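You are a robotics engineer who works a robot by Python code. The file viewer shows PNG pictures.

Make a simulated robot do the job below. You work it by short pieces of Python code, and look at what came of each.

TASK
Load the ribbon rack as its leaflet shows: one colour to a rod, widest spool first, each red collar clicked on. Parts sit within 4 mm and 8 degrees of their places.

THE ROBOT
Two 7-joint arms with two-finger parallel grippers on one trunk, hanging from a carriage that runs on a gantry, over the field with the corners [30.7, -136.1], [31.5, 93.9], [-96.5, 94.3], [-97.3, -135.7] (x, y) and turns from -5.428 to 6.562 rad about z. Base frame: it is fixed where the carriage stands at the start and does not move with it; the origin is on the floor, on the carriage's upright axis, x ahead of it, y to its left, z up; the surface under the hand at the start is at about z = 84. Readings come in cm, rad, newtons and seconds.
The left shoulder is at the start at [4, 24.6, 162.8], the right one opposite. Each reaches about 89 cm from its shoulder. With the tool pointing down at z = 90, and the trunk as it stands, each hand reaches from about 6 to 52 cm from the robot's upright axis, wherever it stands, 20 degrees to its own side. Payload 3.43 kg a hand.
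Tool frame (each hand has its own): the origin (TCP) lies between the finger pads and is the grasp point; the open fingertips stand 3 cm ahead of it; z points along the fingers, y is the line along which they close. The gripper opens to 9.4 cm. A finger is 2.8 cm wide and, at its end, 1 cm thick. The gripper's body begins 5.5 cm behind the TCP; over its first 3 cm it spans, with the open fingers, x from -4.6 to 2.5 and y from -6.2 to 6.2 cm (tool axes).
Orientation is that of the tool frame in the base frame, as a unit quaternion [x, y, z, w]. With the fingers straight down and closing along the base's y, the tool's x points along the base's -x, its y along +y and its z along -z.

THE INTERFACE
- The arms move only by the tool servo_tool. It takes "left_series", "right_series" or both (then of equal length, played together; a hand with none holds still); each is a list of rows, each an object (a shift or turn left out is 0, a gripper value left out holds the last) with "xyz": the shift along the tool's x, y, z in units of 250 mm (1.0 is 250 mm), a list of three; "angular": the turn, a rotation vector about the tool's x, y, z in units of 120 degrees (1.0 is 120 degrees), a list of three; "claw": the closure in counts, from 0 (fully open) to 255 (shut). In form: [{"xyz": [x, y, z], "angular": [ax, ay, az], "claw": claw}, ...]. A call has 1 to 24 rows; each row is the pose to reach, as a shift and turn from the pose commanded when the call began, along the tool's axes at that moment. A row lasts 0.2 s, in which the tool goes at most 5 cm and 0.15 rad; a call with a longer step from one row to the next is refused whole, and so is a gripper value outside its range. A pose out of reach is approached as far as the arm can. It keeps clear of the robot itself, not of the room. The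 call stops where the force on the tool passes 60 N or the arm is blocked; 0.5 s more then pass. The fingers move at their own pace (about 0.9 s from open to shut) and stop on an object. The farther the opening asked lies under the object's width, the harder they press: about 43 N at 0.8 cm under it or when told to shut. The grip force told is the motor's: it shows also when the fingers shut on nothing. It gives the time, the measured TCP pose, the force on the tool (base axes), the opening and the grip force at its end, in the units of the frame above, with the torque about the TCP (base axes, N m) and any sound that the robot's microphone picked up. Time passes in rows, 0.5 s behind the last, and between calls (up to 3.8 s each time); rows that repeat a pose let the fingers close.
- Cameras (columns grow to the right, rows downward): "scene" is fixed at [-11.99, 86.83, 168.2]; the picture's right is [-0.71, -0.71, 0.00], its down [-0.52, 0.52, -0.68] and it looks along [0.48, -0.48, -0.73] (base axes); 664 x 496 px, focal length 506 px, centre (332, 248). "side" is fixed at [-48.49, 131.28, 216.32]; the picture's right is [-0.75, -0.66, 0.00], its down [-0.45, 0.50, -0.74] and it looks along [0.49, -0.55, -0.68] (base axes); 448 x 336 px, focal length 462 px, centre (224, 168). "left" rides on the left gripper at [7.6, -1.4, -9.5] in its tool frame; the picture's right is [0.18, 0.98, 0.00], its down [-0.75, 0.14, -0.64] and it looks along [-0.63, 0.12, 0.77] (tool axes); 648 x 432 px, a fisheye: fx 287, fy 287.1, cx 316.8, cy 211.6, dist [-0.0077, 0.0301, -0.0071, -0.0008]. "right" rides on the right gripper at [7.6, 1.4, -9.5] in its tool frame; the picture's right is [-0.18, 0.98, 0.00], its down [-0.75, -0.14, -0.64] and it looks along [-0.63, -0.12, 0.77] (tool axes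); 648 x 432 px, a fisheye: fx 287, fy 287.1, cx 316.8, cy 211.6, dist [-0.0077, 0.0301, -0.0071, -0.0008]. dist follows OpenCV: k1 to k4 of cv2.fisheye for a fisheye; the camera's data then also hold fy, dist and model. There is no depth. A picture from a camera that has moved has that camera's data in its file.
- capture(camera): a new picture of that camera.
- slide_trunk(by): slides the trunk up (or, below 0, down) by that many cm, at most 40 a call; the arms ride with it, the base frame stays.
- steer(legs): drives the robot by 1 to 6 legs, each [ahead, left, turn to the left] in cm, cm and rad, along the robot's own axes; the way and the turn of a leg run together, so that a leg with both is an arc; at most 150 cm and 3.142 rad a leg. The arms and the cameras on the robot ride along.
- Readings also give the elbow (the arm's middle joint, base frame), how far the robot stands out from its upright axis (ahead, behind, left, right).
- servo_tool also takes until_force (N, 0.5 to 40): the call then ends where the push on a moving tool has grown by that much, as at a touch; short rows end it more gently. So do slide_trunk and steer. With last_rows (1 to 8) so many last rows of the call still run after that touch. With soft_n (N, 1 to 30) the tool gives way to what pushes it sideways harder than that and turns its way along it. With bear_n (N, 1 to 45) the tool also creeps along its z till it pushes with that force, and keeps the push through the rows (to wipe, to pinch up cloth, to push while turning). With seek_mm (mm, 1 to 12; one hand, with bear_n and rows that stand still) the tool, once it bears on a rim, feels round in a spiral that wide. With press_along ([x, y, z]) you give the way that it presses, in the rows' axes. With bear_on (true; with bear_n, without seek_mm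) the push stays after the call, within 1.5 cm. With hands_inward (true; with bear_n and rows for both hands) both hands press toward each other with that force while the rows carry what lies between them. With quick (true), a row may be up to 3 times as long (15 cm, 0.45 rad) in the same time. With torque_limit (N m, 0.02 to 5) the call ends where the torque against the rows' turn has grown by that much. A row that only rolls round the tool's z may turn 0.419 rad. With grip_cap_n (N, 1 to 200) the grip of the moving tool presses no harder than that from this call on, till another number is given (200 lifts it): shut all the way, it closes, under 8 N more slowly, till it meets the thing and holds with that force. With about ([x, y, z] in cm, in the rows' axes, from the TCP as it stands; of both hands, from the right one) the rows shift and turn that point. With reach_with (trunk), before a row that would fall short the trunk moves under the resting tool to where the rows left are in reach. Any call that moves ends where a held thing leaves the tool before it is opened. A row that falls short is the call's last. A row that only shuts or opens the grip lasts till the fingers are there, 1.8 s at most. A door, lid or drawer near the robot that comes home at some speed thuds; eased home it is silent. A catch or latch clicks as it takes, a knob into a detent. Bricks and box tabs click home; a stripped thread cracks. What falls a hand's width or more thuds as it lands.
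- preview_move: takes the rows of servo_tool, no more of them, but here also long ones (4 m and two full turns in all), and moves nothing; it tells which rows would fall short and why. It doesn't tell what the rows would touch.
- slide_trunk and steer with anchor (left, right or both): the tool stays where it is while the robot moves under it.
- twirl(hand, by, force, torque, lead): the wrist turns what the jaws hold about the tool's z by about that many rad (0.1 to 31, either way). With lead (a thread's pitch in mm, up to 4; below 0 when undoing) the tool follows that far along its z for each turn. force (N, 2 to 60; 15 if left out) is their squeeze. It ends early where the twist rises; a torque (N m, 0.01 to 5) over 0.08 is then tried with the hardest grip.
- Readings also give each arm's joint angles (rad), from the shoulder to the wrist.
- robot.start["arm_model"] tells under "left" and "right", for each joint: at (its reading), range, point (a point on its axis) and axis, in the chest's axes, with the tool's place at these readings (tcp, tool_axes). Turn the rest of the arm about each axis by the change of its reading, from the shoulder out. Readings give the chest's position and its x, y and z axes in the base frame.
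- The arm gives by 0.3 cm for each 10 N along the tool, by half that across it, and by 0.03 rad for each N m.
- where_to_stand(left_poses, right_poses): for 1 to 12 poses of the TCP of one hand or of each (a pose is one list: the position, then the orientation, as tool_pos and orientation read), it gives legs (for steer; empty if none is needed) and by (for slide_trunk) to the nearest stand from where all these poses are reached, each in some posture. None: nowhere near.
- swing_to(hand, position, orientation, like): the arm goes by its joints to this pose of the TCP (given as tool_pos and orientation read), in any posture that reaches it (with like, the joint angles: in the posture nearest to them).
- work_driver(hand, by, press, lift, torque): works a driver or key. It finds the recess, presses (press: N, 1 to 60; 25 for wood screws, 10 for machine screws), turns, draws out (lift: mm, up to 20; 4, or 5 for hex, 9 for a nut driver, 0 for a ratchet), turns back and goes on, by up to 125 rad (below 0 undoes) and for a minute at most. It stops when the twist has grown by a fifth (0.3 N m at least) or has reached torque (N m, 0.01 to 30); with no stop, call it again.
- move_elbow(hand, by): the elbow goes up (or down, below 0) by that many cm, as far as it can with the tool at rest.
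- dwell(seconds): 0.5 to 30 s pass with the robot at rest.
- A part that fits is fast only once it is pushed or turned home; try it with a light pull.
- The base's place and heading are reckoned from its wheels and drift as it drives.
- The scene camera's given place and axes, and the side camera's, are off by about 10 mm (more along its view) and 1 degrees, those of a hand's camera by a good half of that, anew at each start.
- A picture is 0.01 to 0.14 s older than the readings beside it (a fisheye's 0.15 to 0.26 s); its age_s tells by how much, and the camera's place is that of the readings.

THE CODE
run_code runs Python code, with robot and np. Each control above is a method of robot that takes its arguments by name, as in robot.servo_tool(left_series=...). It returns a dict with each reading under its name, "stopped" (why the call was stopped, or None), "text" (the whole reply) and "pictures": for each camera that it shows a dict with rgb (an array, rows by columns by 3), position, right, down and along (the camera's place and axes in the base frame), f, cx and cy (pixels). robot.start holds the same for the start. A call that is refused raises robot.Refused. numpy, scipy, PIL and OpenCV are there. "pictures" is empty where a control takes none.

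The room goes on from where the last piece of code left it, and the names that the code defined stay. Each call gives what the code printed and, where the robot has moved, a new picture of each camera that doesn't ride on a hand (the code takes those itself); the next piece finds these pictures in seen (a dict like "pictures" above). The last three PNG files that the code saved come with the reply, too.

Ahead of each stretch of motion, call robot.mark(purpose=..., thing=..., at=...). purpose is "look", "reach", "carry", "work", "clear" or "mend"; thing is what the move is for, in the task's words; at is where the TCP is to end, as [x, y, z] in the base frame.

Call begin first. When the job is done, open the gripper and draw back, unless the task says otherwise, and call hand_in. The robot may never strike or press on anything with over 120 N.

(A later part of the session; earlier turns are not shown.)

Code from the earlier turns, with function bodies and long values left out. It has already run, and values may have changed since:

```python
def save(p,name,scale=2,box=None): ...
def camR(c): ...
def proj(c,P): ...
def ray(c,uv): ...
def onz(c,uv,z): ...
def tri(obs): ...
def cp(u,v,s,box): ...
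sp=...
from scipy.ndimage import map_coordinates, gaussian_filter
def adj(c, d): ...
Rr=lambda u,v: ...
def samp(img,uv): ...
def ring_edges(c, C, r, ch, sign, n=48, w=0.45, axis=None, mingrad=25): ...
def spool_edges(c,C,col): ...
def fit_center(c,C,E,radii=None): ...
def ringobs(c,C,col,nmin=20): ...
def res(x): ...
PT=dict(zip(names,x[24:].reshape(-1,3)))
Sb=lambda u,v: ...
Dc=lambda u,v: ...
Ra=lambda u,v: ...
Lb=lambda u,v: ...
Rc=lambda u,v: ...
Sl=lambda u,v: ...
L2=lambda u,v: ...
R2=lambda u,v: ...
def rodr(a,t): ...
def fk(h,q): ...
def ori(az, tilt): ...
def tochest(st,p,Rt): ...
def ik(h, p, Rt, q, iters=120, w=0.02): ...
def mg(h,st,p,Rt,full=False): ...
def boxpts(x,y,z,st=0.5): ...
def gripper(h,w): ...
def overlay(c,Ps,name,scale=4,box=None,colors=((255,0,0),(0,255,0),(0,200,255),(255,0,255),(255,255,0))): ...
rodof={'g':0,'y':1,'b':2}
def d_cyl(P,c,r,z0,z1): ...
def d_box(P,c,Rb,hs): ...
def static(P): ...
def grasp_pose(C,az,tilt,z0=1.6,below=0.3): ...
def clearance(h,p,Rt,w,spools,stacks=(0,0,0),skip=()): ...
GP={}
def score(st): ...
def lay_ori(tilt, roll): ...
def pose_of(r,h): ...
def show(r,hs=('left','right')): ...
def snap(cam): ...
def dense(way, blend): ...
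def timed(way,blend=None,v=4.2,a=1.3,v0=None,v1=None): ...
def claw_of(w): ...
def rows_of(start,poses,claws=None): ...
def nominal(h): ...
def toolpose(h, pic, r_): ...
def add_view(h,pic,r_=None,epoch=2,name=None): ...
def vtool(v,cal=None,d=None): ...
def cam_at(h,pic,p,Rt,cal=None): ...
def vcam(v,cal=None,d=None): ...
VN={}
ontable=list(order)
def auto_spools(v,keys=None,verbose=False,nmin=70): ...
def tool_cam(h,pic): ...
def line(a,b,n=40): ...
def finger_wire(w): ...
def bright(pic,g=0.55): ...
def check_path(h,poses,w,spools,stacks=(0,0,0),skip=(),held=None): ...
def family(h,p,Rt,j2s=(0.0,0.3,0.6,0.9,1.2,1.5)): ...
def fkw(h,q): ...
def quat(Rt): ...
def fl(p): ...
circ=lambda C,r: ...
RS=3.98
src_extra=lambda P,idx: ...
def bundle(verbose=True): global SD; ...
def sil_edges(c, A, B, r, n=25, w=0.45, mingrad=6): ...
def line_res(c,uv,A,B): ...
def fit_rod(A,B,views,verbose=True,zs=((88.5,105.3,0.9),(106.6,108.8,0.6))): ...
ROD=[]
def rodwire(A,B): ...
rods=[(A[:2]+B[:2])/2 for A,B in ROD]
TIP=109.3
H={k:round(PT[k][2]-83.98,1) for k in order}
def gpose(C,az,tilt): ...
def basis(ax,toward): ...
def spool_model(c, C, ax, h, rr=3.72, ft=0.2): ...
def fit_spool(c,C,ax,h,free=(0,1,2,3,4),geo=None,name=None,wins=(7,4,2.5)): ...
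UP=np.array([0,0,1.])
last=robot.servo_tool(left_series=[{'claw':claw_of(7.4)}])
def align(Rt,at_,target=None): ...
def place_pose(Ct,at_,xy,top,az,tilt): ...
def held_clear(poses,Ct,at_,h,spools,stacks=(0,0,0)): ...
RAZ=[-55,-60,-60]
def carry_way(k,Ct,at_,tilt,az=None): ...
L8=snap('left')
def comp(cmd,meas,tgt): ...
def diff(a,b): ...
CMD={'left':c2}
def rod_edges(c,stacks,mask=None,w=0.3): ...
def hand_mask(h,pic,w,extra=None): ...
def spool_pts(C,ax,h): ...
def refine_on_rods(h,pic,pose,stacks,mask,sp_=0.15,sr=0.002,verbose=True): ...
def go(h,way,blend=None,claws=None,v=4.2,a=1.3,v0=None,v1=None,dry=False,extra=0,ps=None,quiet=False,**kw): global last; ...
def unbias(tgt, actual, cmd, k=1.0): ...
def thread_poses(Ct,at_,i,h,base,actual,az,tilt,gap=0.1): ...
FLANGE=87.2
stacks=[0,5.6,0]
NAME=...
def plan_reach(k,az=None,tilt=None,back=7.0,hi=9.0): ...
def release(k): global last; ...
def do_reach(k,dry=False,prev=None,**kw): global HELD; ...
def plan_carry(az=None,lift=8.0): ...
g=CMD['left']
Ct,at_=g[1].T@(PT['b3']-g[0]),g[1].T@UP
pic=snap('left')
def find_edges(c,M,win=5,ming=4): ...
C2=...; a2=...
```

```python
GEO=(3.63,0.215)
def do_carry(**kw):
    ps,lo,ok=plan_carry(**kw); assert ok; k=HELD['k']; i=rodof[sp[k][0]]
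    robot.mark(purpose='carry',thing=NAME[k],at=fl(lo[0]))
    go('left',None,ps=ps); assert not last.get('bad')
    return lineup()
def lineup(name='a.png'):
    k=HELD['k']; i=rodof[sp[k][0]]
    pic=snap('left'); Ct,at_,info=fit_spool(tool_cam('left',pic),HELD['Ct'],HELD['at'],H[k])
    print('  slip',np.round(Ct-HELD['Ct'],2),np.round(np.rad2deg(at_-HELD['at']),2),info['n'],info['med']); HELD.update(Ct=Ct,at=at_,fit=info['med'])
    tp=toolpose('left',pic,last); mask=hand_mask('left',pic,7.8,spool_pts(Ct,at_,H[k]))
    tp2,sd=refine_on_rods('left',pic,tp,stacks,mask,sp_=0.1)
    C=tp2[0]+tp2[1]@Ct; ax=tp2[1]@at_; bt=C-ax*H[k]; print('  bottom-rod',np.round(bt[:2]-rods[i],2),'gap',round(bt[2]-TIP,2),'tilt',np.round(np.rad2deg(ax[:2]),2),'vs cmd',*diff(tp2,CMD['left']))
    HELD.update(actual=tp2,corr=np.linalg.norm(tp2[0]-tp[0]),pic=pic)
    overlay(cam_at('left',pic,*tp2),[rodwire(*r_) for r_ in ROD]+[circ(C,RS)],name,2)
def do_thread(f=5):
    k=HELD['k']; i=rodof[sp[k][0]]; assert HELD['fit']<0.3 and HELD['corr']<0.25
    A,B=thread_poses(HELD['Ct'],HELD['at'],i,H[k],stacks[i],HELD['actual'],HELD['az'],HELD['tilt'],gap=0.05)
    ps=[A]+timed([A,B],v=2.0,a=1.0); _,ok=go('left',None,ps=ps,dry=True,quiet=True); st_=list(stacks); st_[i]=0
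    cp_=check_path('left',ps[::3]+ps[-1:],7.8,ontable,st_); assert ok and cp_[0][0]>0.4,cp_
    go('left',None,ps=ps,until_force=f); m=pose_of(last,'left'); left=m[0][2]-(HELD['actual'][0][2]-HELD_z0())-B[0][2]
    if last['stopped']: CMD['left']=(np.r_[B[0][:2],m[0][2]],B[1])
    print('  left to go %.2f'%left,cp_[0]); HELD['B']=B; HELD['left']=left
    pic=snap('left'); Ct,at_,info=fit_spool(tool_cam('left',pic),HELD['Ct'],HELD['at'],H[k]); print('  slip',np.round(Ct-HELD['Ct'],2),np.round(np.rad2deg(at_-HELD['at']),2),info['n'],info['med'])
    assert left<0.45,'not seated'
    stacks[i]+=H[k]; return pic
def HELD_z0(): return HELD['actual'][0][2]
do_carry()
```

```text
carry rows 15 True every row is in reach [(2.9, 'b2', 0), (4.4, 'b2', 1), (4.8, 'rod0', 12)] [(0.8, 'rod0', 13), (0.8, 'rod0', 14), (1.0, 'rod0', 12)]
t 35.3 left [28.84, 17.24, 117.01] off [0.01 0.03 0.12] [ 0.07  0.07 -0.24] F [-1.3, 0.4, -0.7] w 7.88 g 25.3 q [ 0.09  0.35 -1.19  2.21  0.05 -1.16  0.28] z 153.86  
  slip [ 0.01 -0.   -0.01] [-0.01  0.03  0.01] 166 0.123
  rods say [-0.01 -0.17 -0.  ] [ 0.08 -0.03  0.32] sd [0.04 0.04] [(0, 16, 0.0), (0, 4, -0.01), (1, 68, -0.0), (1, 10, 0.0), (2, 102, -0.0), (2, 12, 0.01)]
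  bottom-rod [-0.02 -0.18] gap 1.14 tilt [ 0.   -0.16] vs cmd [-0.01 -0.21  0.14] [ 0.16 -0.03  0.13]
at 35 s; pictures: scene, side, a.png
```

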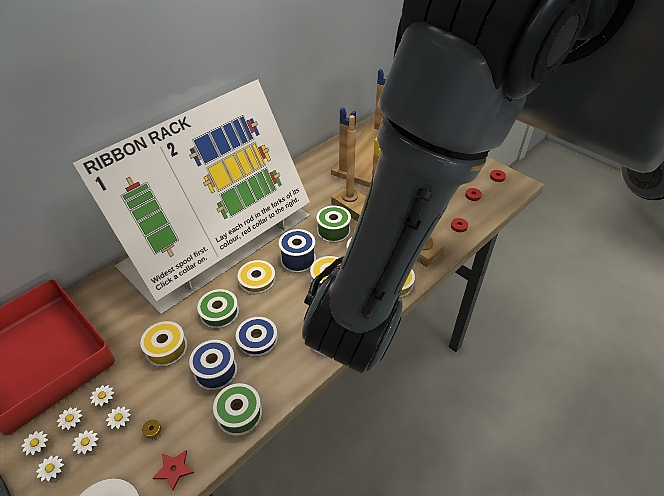

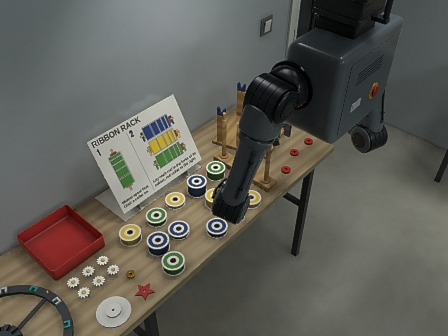

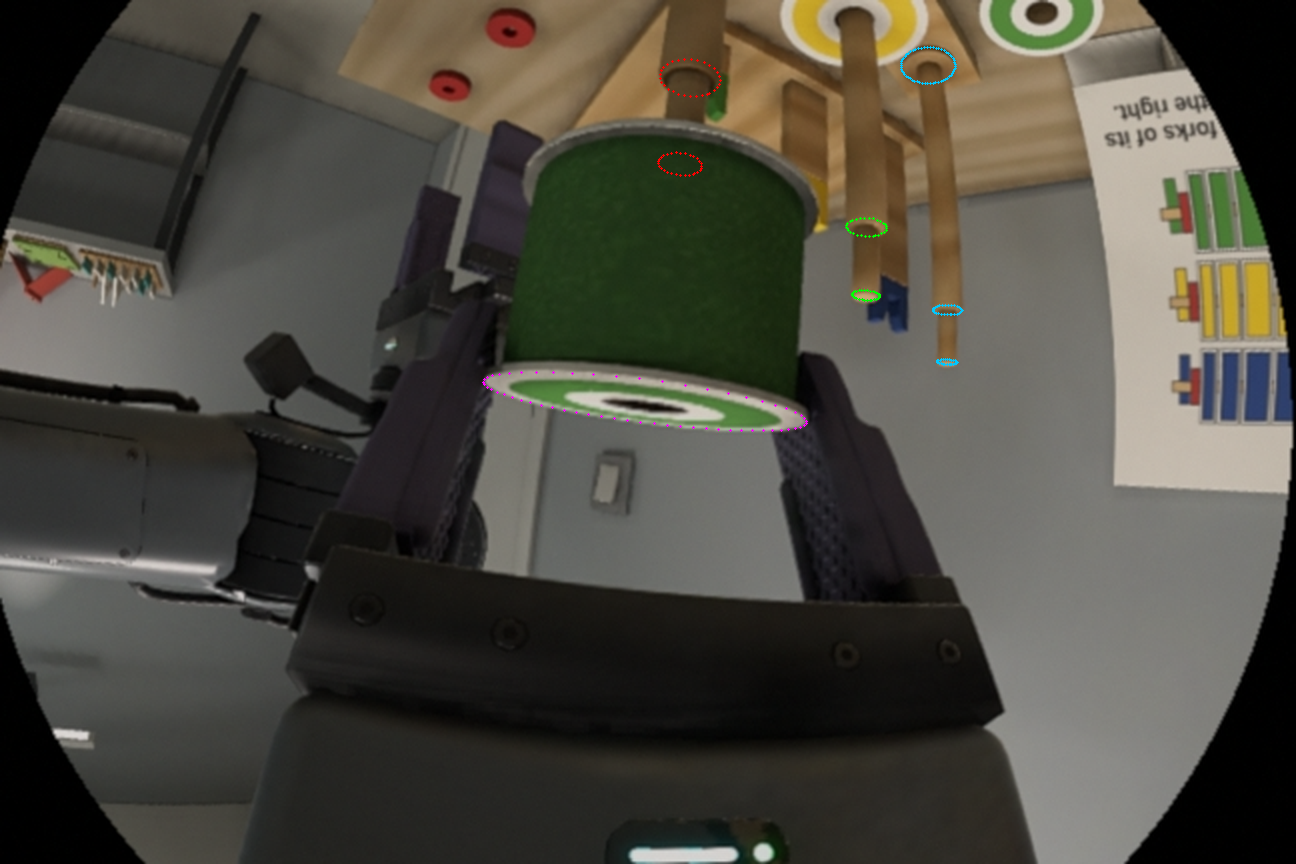

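```python
def rod_report(c,stacks,mask=None):
    o=[]
    for i,r,s_,uv in rod_edges(c,stacks,mask,0.4):
        e=line_res(c,uv,np.r_[rods[i],87],np.r_[rods[i],109])-s_*r; nn=np.cross(UP,np.r_[rods[i],100]-c['position']); nn/=np.linalg.norm(nn)
        o.append('rod%d r%.1f n%d off %.2f along %s'%(i,r,len(e),(np.median(e[s_>0])+np.median(e[s_<0]))/2,np.round(nn[:2],2)))
    return o
def rcam():
    c=dict(vcam(VN['R4'])); c['rgb']=snap('right')['rgb']; return c
print('before',*rod_report(vcam(VN['R4']),[0,5.6,0]),sep='\n  '); print('now',*rod_report(rcam(),stacks),sep='\n  ')
pic=HELD['pic']; tp=toolpose('left',pic,last); mask=hand_mask('left',pic,7.8,spool_pts(HELD['Ct'],HELD['at'],5.6))
print('left, as read',*rod_report(cam_at('left',pic,*tp),stacks,mask),sep='\n  ')
print('left, as commanded',*rod_report(cam_at('left',pic,*CMD['left']),stacks,mask),sep='\n  '); print(diff(tp,CMD['left']))
```

```text
before
  rod0 r0.9 n86 off -0.01 along [-0.94  0.33]
  rod1 r0.9 n62 off -0.04 along [-0.71  0.71]
  rod1 r0.6 n12 off -0.03 along [-0.71  0.71]
  rod2 r0.9 n34 off 0.01 along [-0.52  0.86]
  rod2 r0.6 n12 off 0.02 along [-0.52  0.86]
now
  rod0 r0.9 n84 off 0.01 along [-0.94  0.33]
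  rod1 r0.9 n66 off 0.00 along [-0.71  0.71]
  rod1 r0.6 n12 off 0.01 along [-0.71  0.71]
  rod2 r0.9 n34 off 0.03 along [-0.52  0.86]
  rod2 r0.6 n10 off 0.05 along [-0.52  0.86]
left, as read
  rod0 r0.9 n14 off 0.10 along [0.75 0.67]
  rod0 r0.6 n4 off 0.11 along [0.75 0.67]
  rod1 r0.9 n66 off 0.07 along [0.45 0.89]
  rod1 r0.6 n10 off 0.08 along [0.45 0.89]
  rod2 r0.9 n102 off 0.01 along [0.31 0.95]
  rod2 r0.6 n12 off 0.02 along [0.31 0.95]
left, as commanded
  rod0 r0.9 n8 off 0.10 along [0.74 0.67]
  rod1 r0.9 n64 off 0.11 along [0.45 0.89]
  rod1 r0.6 n10 off 0.14 along [0.45 0.89]
  rod2 r0.9 n102 off 0.10 along [0.31 0.95]
  rod2 r0.6 n12 off 0.12 along [0.31 0.95]
(array([ 0.  , -0.04,  0.14]), array([ 0.09,  0.  , -0.2 ]))
at 35 s; pictures: none, as the robot has not moved
```

```python
pic=do_thread(); save(pic,'b.png',1)
pic=do_reach('c2',prev='b3'); save(pic,'c.png',1)
do_carry()
```

```text
t 44.9 left [28.91, 17.37, 93.85] off [ 0.06 -0.03  0.15] [ 0.09 -0.09  0.03] F [1.5, -0.2, 0.1] w 7.88 g 25.3 q [ 0.06  0.3  -1.28  1.54  0.14 -0.52  0.26] z 153.84  
  left to go 0.15 (1.0, 'rod0', 3)
  slip [-0.    0.01  0.  ] [-0.    0.02  0.  ] 156 0.137
c2 rows 15 ok True clear [(0.6, 'stack0', 0), (1.0, 'stack0', 1), (2.3, 'b2', 13)] own 0.72
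t 49.9 left [47.37, 38.51, 90.58] off [0.19 0.09 0.14] [-0.09 -0.14 -0.18] F [0.3, -0.8, -0.1] w 7.88 g 25.9 q [ 0.19  0.5  -1.    1.35 -0.04 -0.31  0.59] z 153.82  
  in tool [0.12 0.05 0.01] tilt [0.17 0.08] 149 0.163
carry rows 14 True every row is in reach [(2.9, 'b2', 0), (4.3, 'b2', 1), (5.1, 'rod2', 12)] [(0.8, 'rod2', 12), (0.8, 'rod2', 13), (1.0, 'rod2', 11)]
t 53.2 left [51.9, 17.07, 117.02] off [-0.03 -0.03  0.17] [ 0.15 -0.15 -0.03] F [0.7, -0.6, -0.4] w 7.88 g 25.4 q [ 0.67  0.25 -0.97  1.62 -0.83 -0.68  0.97] z 153.86  
  slip [0. 0. 0.] [ 0.12 -0.03 -0.12] 166 0.177
  rods say [-0.03  0.02  0.  ] [ 0.01  0.01 -0.  ] sd [0.06 0.07] [(2, 8, 0.0)]
  bottom-rod [ 0.03 -0.06] gap 1.21 tilt [-0.22  0.07] vs cmd [ 0.   -0.06  0.21] [ 0.07 -0.1  -0.04]
at 53 s; pictures: scene, side, b.png, c.png, a.png
```

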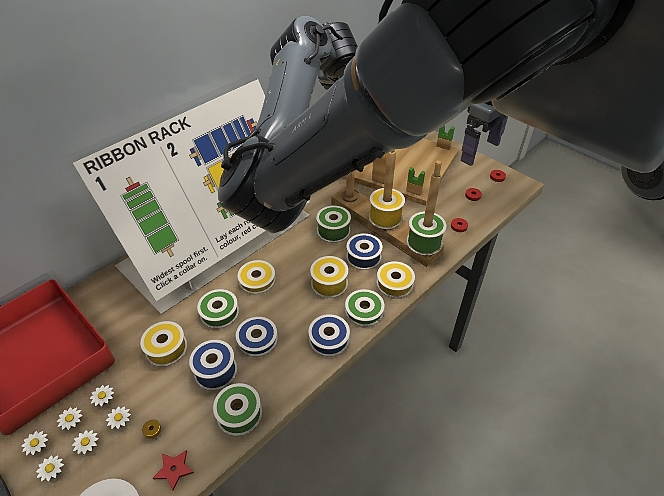

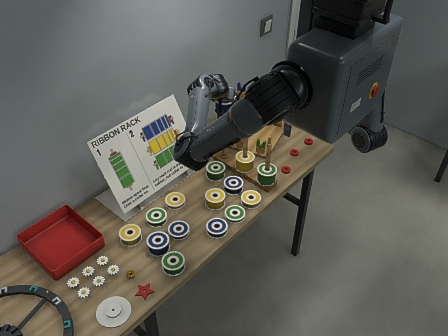

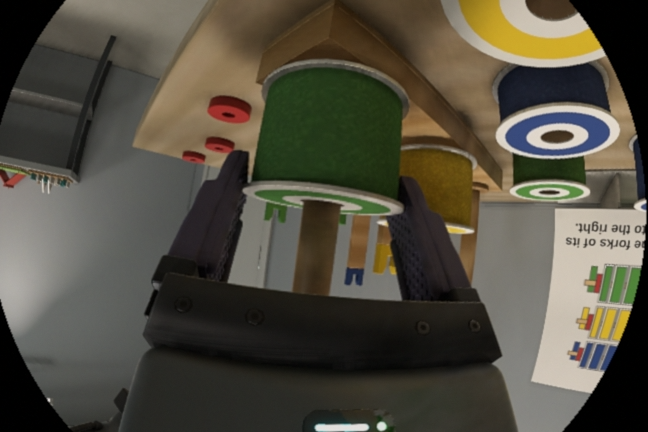

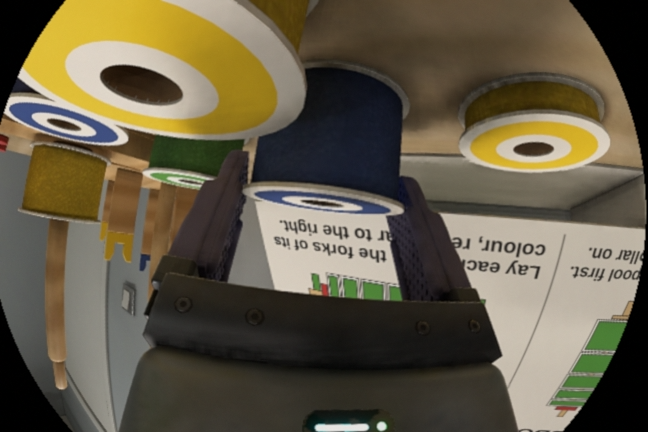

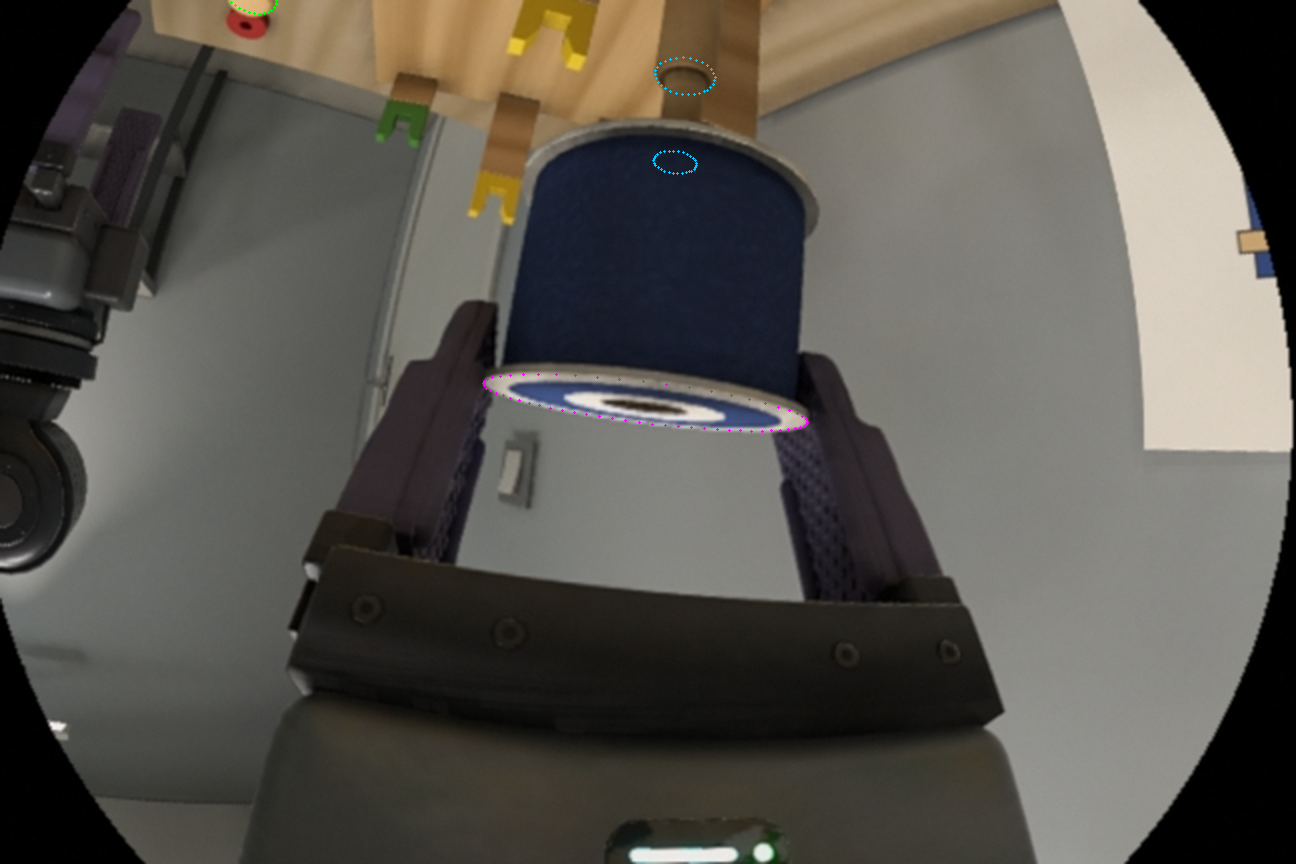

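```python
CMD['left']=(CMD['left'][0]+[0.05,0,0.13],CMD['left'][1])
pic=do_thread(); save(pic,'b.png',1)
pic=do_reach('b2',prev='c2'); save(pic,'c.png',1)
do_carry()
```

```text
t 63.3 left [52.04, 17.23, 93.77] off [0.06 0.08 0.04] [ 0.06 -0.31  0.08] F [0.5, -0.3, 0.9] w 7.88 g 25.4 q [ 0.56  0.07 -1.18  0.91 -0.33 -0.22  0.51] z 153.84 stopped in row 15 (left hand): the force on the tool changed by as much as was asked; the commanded pose now lies on the row's line, as far along as the tool got ["stopped in row 15 (left hand): the force on the tool changed by as much as was asked; the commanded pose now lies on the row's line, as far along as the tool got"]
  left to go 0.04 (0.8, 'rod2', 3)
  slip [-0.01 -0.    0.02] [-0.26  0.    0.26] 155 0.195
b2 rows 14 ok True clear [(0.7, 'stack2', 0), (0.9, 'stack2', 1), (1.3, 'stack1', 2)] own 0.72
t 67.7 left [37.25, 38.73, 89.33] off [-0.11  0.05  0.09] [-0.12 -0.2  -0.38] F [-0.5, 0.2, -0.4] w 7.78 g 18.1 q [ 0.13  0.66 -1.15  1.48 -0.04 -0.18  0.51] z 153.86  
  in tool [0.13 0.05 0.13] tilt [ 0.29 -0.13] 154 0.14
carry rows 14 True every row is in reach [(3.1, 'a3', 0), (4.2, 'rod1', 12), (4.2, 'rod1', 13)] [(0.8, 'rod1', 12), (0.8, 'rod1', 13), (1.0, 'rod1', 11)]
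t 71.0 left [40.42, 17.29, 115.85] off [0.03 0.08 0.12] [ 0.14 -0.09  0.04] F [-0.2, 0.0, -1.2] w 7.78 g 17.5 q [ 0.52  0.36 -1.11  1.95 -0.69 -0.86  1.01] z 153.84  
  slip [-0.01  0.01  0.02] [-0.03  0.06  0.03] 156 0.183
  rods say [-0.13 -0.08  0.  ] [-0.01  0.01  0.  ] sd [0.04 0.04] [(1, 14, -0.0), (1, 6, 0.0), (2, 66, -0.0), (2, 12, -0.0)]
  bottom-rod [-0.05 -0.05] gap 1.15 tilt [-0.   -0.12] vs cmd [-0.08 -0.04  0.16] [ 0.1  -0.08  0.01]
at 71 s; pictures: scene, side, b.png, c.png, a.png
```

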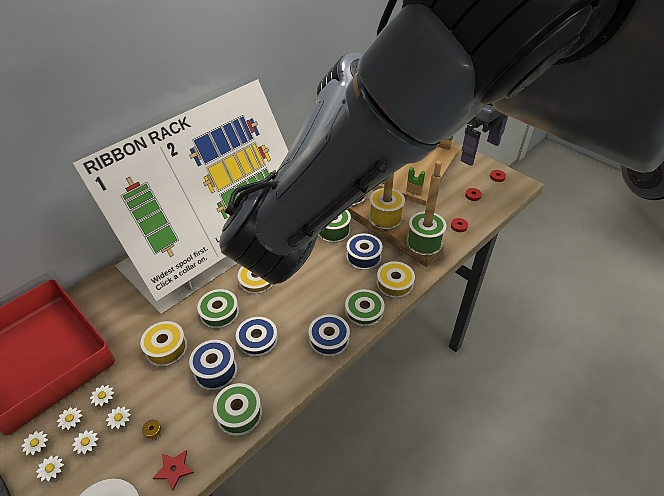

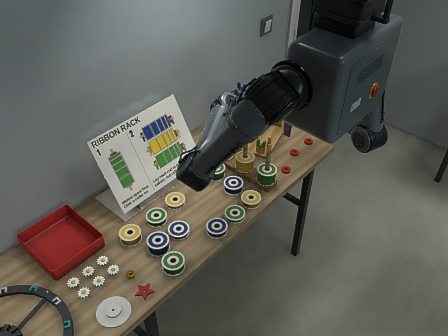

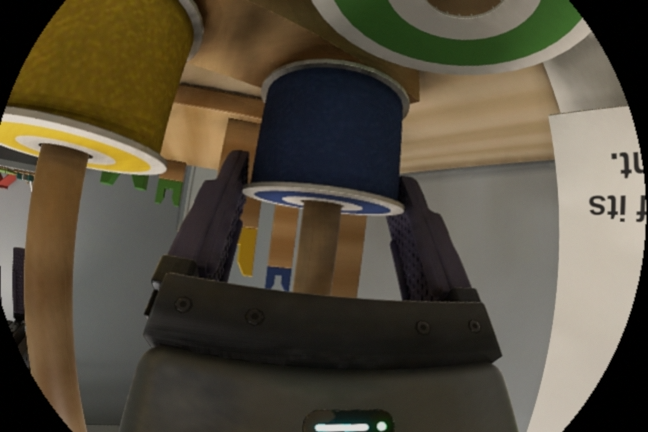

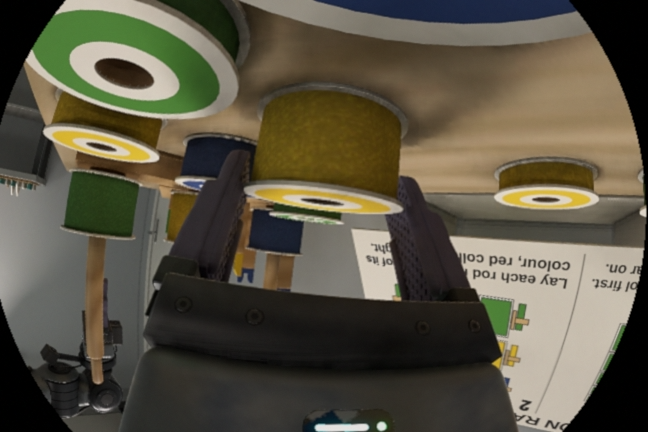

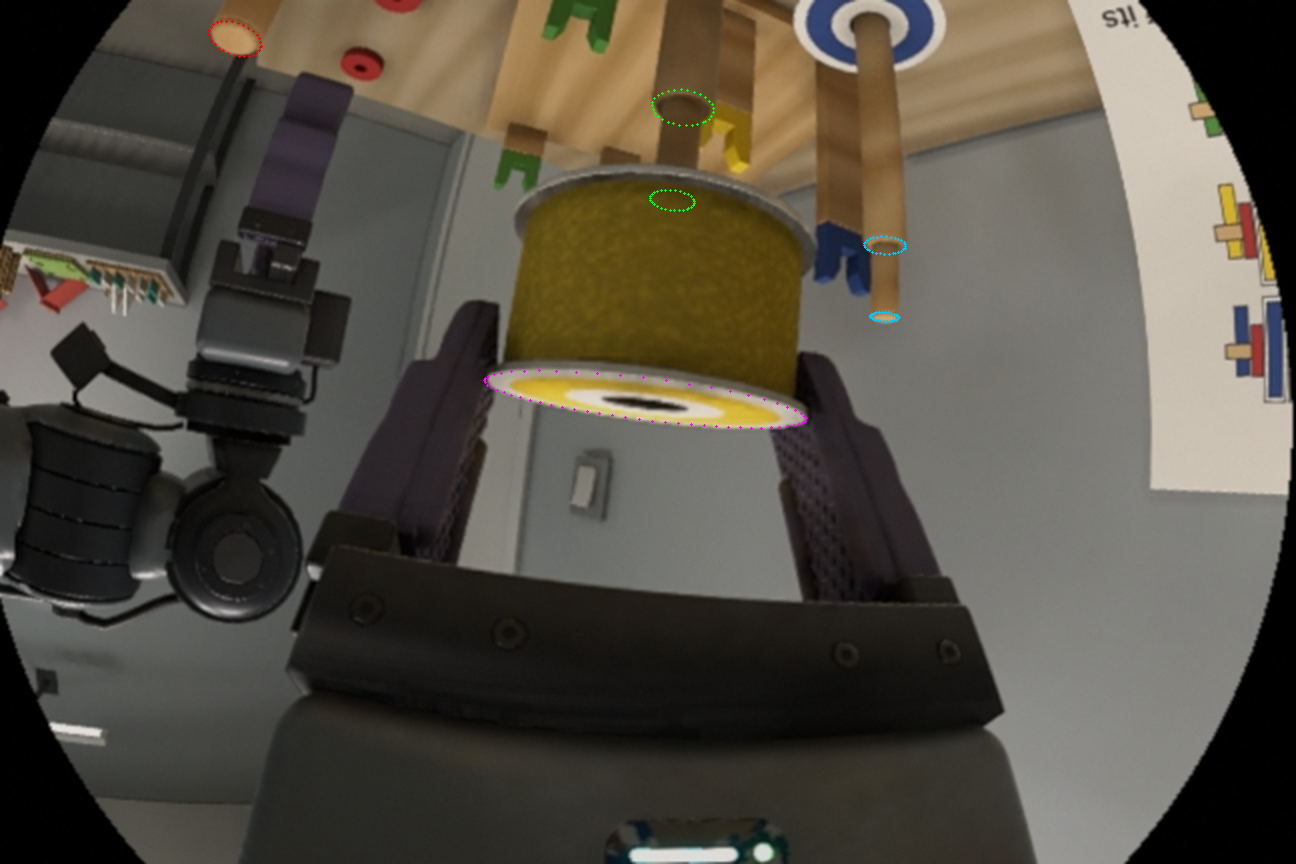

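```python
CMD['left']=(CMD['left'][0]+[0,0,0.12],CMD['left'][1])
def do_thread(f=5):
    k=HELD['k']; i=rodof[sp[k][0]]; assert HELD['fit']<0.3 and HELD['corr']<0.25
    A,B=thread_poses(HELD['Ct'],HELD['at'],i,H[k],stacks[i],HELD['actual'],HELD['az'],HELD['tilt'],gap=0.12)
    ps=[A]+timed([A,B],v=2.0,a=1.0); _,ok=go('left',None,ps=ps,dry=True,quiet=True); st_=list(stacks); st_[i]=0
    cp_=check_path('left',ps[::3]+ps[-1:],7.8,ontable,st_); assert ok and cp_[0][0]>0.4,cp_
    go('left',None,ps=ps,until_force=f); m=pose_of(last,'left'); left=m[0][2]-B[0][2]
    if last['stopped']: CMD['left']=(np.r_[B[0][:2],m[0][2]+0.1],B[1])
    print('  left to go %.2f'%left,cp_[0]); HELD['B']=B; HELD['left']=left
    pic=snap('left'); Ct,at_,info=fit_spool(tool_cam('left',pic),HELD['Ct'],HELD['at'],H[k]); print('  slip',np.round(Ct-HELD['Ct'],2),np.round(np.rad2deg(at_-HELD['at']),2),info['n'],info['med'])
    assert left<0.45,'not seated'
    stacks[i]+=H[k]; return pic
pic=do_thread(); save(pic,'b.png',1)
for az in (-65,-60,-55,-50):
    p,Rt=gpose(PT['c1'],az,45); print(az,clearance('left',p,Rt,9.4,[k for k in ontable if k!='c1'],stacks,skip=('table',)),clearance('left',p+[0,0,5],Rt,9.4,[],stacks,skip=('table',)))
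ps=do_reach('c1',dry=True); print(np.array([p for p,_ in ps]))
```

```text
t 78.5 left [40.44, 17.33, 98.35] off [0.   0.06 0.03] [ 0.26 -0.09  0.05] F [0.5, -0.1, 0.6] w 7.78 g 18.0 q [ 0.42  0.32 -1.33  1.49 -0.18 -0.52  0.61] z 153.84  
  left to go 0.03 (0.9, 'rod1', 3)
  slip [ 0.01 -0.   -0.01] [-0.02 -0.02  0.02] 146 0.179
-65 (np.float64(1.08881957130666), 'b1') (np.float64(2.196366456384314), 'stack1')
-60 (np.float64(1.3655200151625597), 'b1') (np.float64(2.15773783564334), 'stack1')
-55 (np.float64(1.4880620815131367), 'stand') (np.float64(2.1784458474340744), 'stack1')
-50 (np.float64(1.256713446629579), 'stand') (np.float64(2.0194682084546556), 'stack1')
c1 rows 11 ok True clear [(0.0, 'stack1', 4), (0.5, 'stack1', 3), (0.7, 'stack1', 0)] own 0.72
[[40.02 18.   98.55]
 [39.03 19.7  99.09]
 [38.1  22.57 99.84]
 [41.39 24.55 99.46]
 [45.3  25.63 98.72]
 [47.96 26.36 96.31]
 [48.29 26.45 93.36]
 [48.29 26.45 91.18]
 [48.29 26.45 89.81]
 [48.29 26.45 89.24]
 [48.29 26.45 89.24]]
at 79 s; pictures: scene, side, b.png
```

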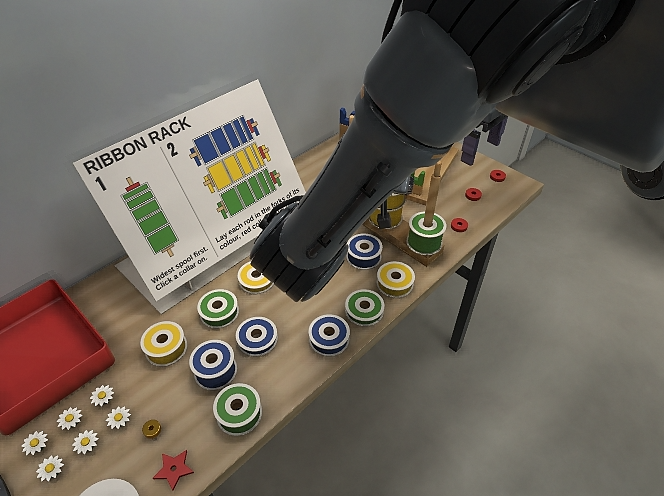

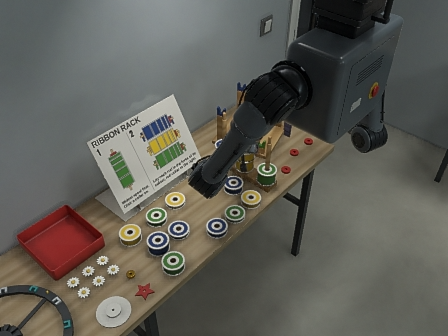

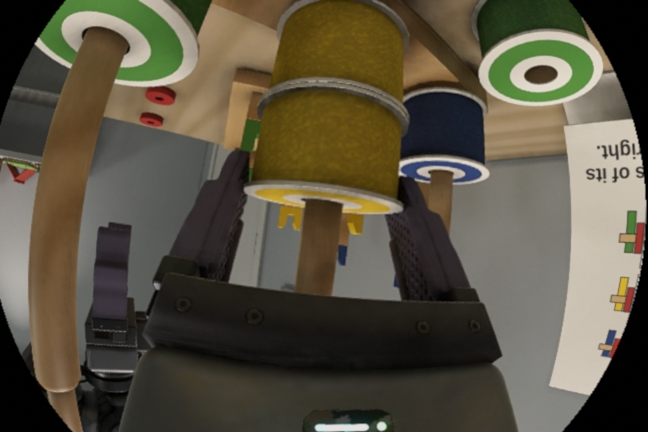

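```python
pic=do_reach('b5',prev='b2'); save(pic,'c.png',1)
do_carry()
pic=do_thread(); save(pic,'b.png',1)
ps=do_reach('c1',dry=True); print(np.array([p for p,_ in ps]))
```

```text
b5 rows 20 ok True clear [(0.7, 'stack1', 0), (0.9, 'stack1', 1), (1.7, 'c5', 18)] own 0.72
t 84.1 left [37.31, 68.57, 89.26] off [-0.1  -0.07  0.02] [ 0.07 -0.11 -0.14] F [0.5, 0.1, 0.8] w 7.66 g 13.2 q [ 0.17  1.04 -1.22  1.21  0.04  0.39  0.74] z 153.81  
  in tool [ 0.05  0.06 -0.01] tilt [0.29 0.12] 141 0.227
carry rows 19 True every row is in reach [(2.7, 'c5', 0), (3.9, 'c5', 1), (4.1, 'rod2', 17)] [(0.8, 'rod2', 17), (0.8, 'rod2', 18), (1.0, 'rod2', 16)]
t 88.3 left [51.72, 17.09, 115.6] off [-0.19 -0.04  0.01] [ 0.1  -0.02 -0.03] F [0.0, 0.4, 0.1] w 7.66 g 12.8 q [ 0.81  0.32 -1.2   1.61 -0.7  -0.58  1.1 ] z 153.88  
  slip [0. 0. 0.] [ 0.11 -0.05 -0.11] 162 0.167
  rods say [-0.02  0.   -0.  ] [ 0.03 -0.03 -0.  ] sd [0.05 0.07] [(2, 8, -0.0), (2, 4, 0.01)]
  bottom-rod [-0.14 -0.1 ] gap 1.07 tilt [-0.13 -0.05] vs cmd [-0.15 -0.11  0.07] [ 0.17 -0.01 -0.01]
t 95.7 left [51.96, 17.11, 98.23] off [-0.1  -0.13  0.09] [ 0.01 -0.2  -0.06] F [-0.4, 0.8, 0.0] w 7.66 g 12.7 q [ 0.67  0.18 -1.36  1.12 -0.33 -0.29  0.76] z 153.84  
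  left to go 0.09 (0.8, 'rod2', 3)
  slip [-0.  0.  0.] [ 0.03  0.05 -0.03] 149 0.203
c1 rows 10 ok True clear [(0.2, 'stack1', 1), (0.4, 'stack1', 2), (0.6, 'stack2', 0)] own 0.72
[[51.67 17.91 98.38]
 [50.77 19.47 98.92]
 [49.36 21.9  99.75]
 [48.38 25.31 98.92]
 [48.29 26.45 95.77]
 [48.29 26.45 93.03]
 [48.29 26.45 91.02]
 [48.29 26.45 89.76]
 [48.29 26.45 89.24]
 [48.29 26.45 89.24]]
at 96 s; pictures: scene, side, c.png, a.png, b.png
```

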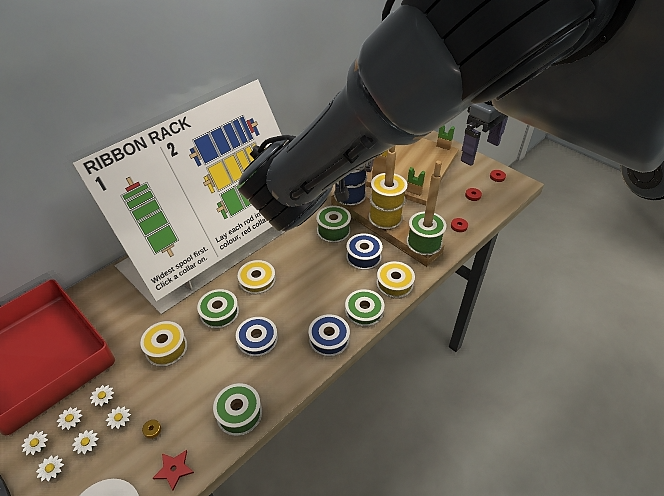

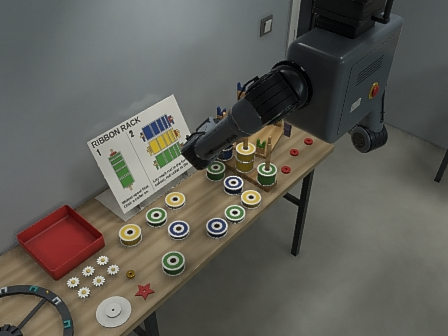

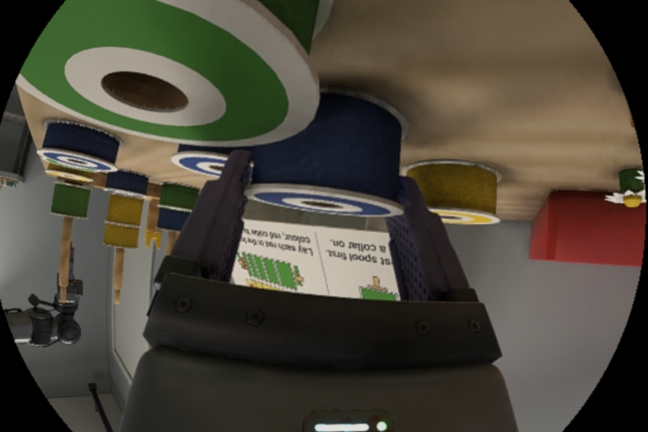

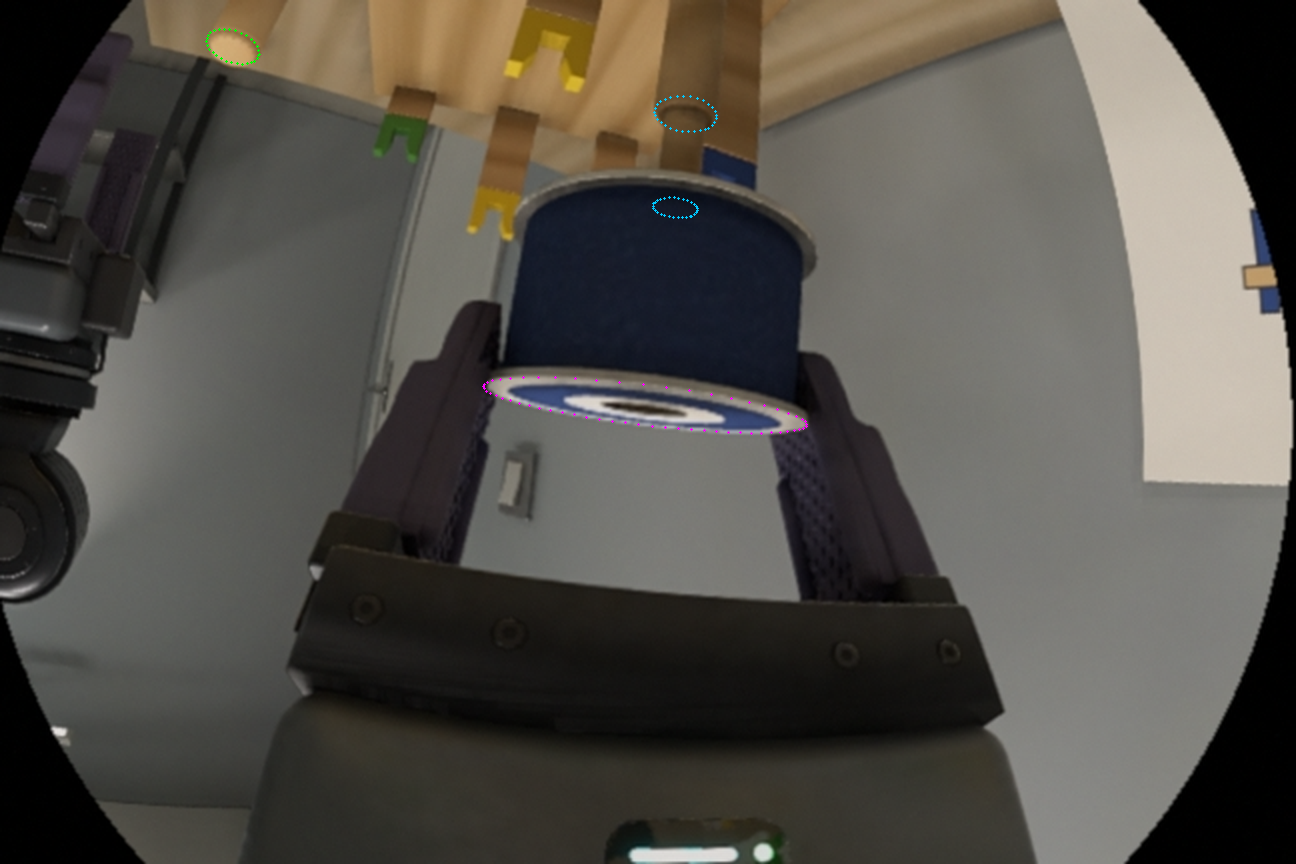

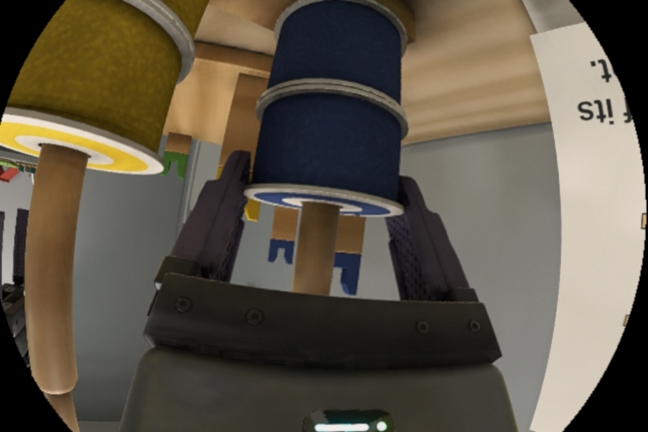

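```python
def plan_reach(k,az=None,tilt=None,back=6.0,hi=9.0,rise=5.0,w2off=(0,0,0)):
    az=GP[k][0] if az is None else az; tilt=GP[k][1] if tilt is None else tilt
    g=gpose(PT[k],az,tilt); cur=CMD['left']; zt=cur[1][:,2]; hd=-zt[:2]/np.linalg.norm(zt[:2])
    w1=(cur[0]+np.r_[hd*back,rise],cur[1]); w2=(g[0]+[0,0,hi]+w2off,g[1])
    return g,timed([cur,w1,w2,g],[3.0,4.0],v=4.0,a=1.2)+[g]
def do_reach(k,dry=False,prev=None,**kw):
    g,ps=plan_reach(k,**kw); cl={-1:claw_of(7.3)}
    _,ok=go('left',None,ps=ps,claws=cl,dry=True,quiet=True)
    fine=[q for a,b in zip([CMD['left']]+ps[:-2],ps[:-1]) for q in (((a[0]+b[0])/2,b[1]),b)]
    own_i=rodof[sp[HELD['k']][0]]
    cp_=check_path('left',fine,9.4,[s_ for s_ in ontable if s_!=k],stacks,skip=('table','stack%d'%own_i))
    cp2=check_path('left',fine[5:],9.4,[],stacks,skip=('table',))
    own=min(clearance('left',p,Rt,9.4,[k],skip=list(static(np.zeros((1,3)))))[0] for p,Rt in ps[-8:])
    print(k,'rows',len(ps),'ok',ok,'clear',cp_[:2],cp2[:1],'own %.2f'%own)
    if dry: return ps
    assert ok and cp_[0][0]>=0.6 and cp2[0][0]>=0.7 and own>0.5
    if prev: release(prev)
    robot.mark(purpose='reach',thing=NAME[k],at=fl(g[0]))
    go('left',None,ps=ps,claws=cl); assert not last.get('bad') and 7.5<last['left_width']<8.05
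    pic=snap('left'); Ct,at_=g[1].T@(PT[k]-g[0]),g[1].T@UP
    C2,a2,info=fit_spool(tool_cam('left',pic),Ct,at_,H[k]); print('  in tool',np.round(C2-Ct,2),'tilt',np.round(np.rad2deg(g[1]@a2)[:2],2),info['n'],info['med'])
    HELD.clear(); HELD.update(k=k,Ct=C2,at=a2,tilt=kw.get('tilt') or GP[k][1],pic=pic); ontable.remove(k); return pic
ps=do_reach('c1',dry=True,hi=12); print(np.array([p for p,_ in ps]))
pic=do_reach('c1',prev='b5',hi=12); save(pic,'c.png',1)
ps,lo,ok=plan_carry(); print(np.array([p for p,_ in ps]))
```

```text
c1 rows 11 ok True clear [(0.9, 'stack1', 2), (1.0, 'stack1', 0)] [(1.5, 'stack1', 0)] own 0.72
[[ 51.74  17.79  98.67]
 [ 51.01  19.05  99.89]
 [ 49.86  21.02 101.79]
 [ 48.69  24.32 102.25]
 [ 48.29  26.43  99.38]
 [ 48.29  26.45  95.86]
 [ 48.29  26.45  93.08]
 [ 48.29  26.45  91.05]
 [ 48.29  26.45  89.77]
 [ 48.29  26.45  89.24]
 [ 48.29  26.45  89.24]]
c1 rows 11 ok True clear [(0.9, 'stack1', 2), (1.0, 'stack1', 0)] [(1.5, 'stack1', 0)] own 0.72
t 99.5 left [48.21, 26.45, 89.25] off [-0.08  0.    0.01] [ 0.04 -0.11 -0.02] F [-0.2, 0.0, 1.1] w 7.84 g 24.7 q [ 0.52  0.3  -1.4   1.06 -0.13 -0.14  0.69] z 153.88  
  in tool [ 0.12  0.04 -0.06] tilt [ 0.04 -0.01] 159 0.128
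carry rows 13 True every row is in reach [(1.3, 'rod1', 5), (1.4, 'rod1', 6), (1.9, 'stack1', 3)] [(0.3, 'rod1', 7), (0.8, 'rod0', 11), (0.8, 'rod0', 12)]
[[ 48.29  26.45  90.2 ]
 [ 48.29  26.45  92.45]
 [ 48.06  26.34  95.99]
 [ 46.85  25.75  99.94]
 [ 44.96  24.85 103.58]
 [ 43.06  23.93 107.2 ]
 [ 41.15  23.02 110.82]
 [ 39.15  22.05 114.37]
 [ 36.    20.54 116.37]
 [ 33.    19.1  116.24]
 [ 30.82  18.05 115.9 ]
 [ 29.45  17.39 115.69]
 [ 28.89  17.12 115.6 ]]
at 100 s; pictures: scene, side, c.png
```

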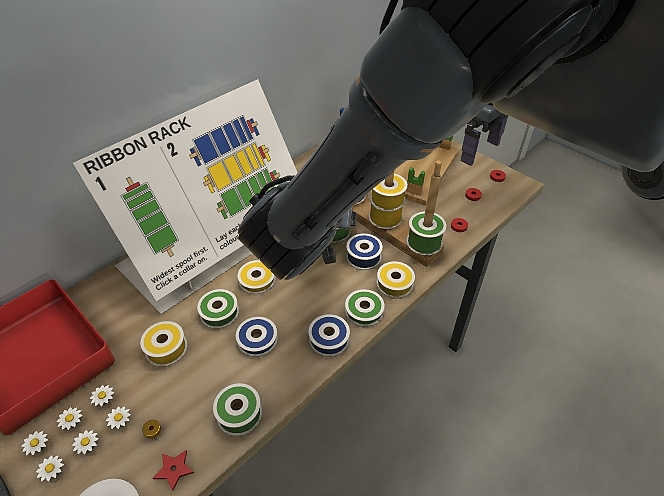

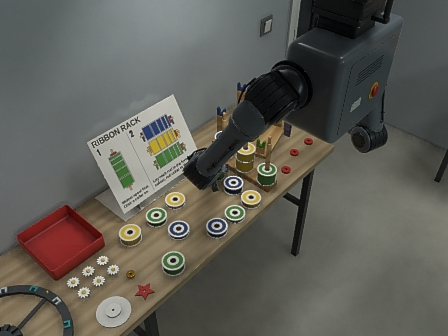

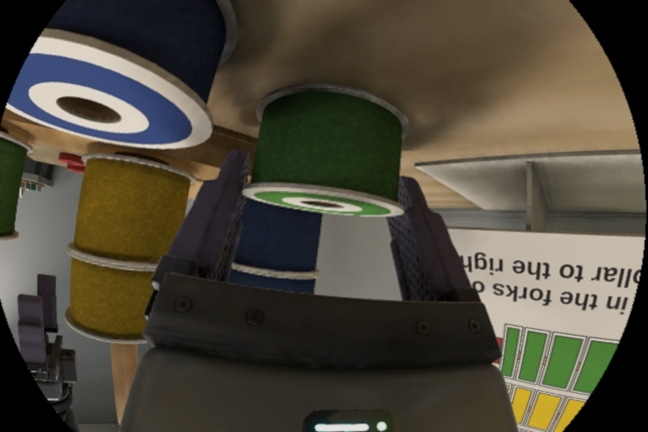

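```python
def plan_carry(az=None,lift=8.0,tilt=None):
    k,Ct,at_=HELD['k'],HELD['Ct'],HELD['at']; tilt=HELD['tilt']
    i=rodof[sp[k][0]]; az=RAZ[i] if az is None else az; cur=CMD['left']; HELD['az']=az
    hov=place_pose(Ct,at_,rods[i],TIP+1.0+H[k],az,tilt)
    d=cur[0][:2]-hov[0][:2]; dist=np.linalg.norm(d); d=d/dist*min(10,dist); d[1]=max(d[1],9.0)
    way=[(cur[0]+[0,0,lift],cur[1]),(hov[0]+np.r_[d,1.4],hov[1]),hov]
    ps=timed([cur]+way,[4,4.0]); lo=place_pose(Ct,at_,rods[i],FLANGE+stacks[i]+H[k],az,tilt)
    _,ok=go('left',None,ps=ps,dry=True,quiet=True)
    ps2=timed([cur]+way,[4,4.0],v=6,a=3)+timed([hov,lo],v=5,a=3); t=robot.preview_move(left_series=rows_of(cur,ps2)[:24])['text']
    fine=[q for a,b in zip([cur]+ps[:-1],ps) for q in (((a[0]+b[0])/2,b[1]),b)]
    c1=check_path('left',fine,7.8,ontable,stacks,skip=('table',)); c2=held_clear(fine[:-7],Ct,at_,H[k],ontable,stacks)
    print('carry rows',len(ps),ok,t,c1[:2],c2[:2]); return ps,lo,ok and 'every row' in t and c1[0][0]>1.0 and c2[0][0]>0.9
do_carry()
pic=do_thread(); save(pic,'b.png',1)
```

```text
carry rows 14 True every row is in reach [(2.1, 'stand', 0), (2.3, 'stack1', 7)] [(1.7, 'rod0', 20), (2.0, 'stand', 0)]
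t 102.6 left [28.89, 17.21, 115.64] off [-0.    0.09  0.04] [ 0.15 -0.13  0.02] F [0.0, 0.7, 0.0] w 7.83 g 25.7 q [ 0.56  0.44 -1.56  2.18 -0.09 -1.12  0.88] z 153.89  
  slip [0. 0. 0.] [-0.02  0.03  0.02] 158 0.12
  rods say [ 0.1  -0.03  0.  ] [-0.03 -0.    0.26] sd [0.04 0.05] [(0, 20, 0.01), (0, 6, -0.01), (1, 42, -0.01), (1, 10, -0.01), (2, 42, -0.0), (2, 12, 0.0)]
  bottom-rod [ 0.12 -0.03] gap 1.1 tilt [-0.03 -0.11] vs cmd [ 0.11 -0.04  0.1 ] [ 0.1  -0.08  0.24]
t 110.5 left [28.88, 17.25, 98.27] off [0.1  0.09 0.16] [ 0.26 -0.16  0.25] F [0.1, 0.9, 0.2] w 7.83 g 26.0 q [ 0.52  0.36 -1.83  1.69  0.29 -0.71  0.74] z 153.87 stopped in row 12 (left hand): the force on the tool changed by as much as was asked; the commanded pose now lies on the row's line, as far along as the tool got ["stopped in row 12 (left hand): the force on the tool changed by as much as was asked; the commanded pose now lies on the row's line, as far along as the tool got"]
  left to go 0.16 (0.8, 'rod0', 3)
  slip [ 0.  0. -0.] [-0.05 -0.01  0.05] 151 0.122
at 111 s; pictures: scene, side, a.png, b.png
```

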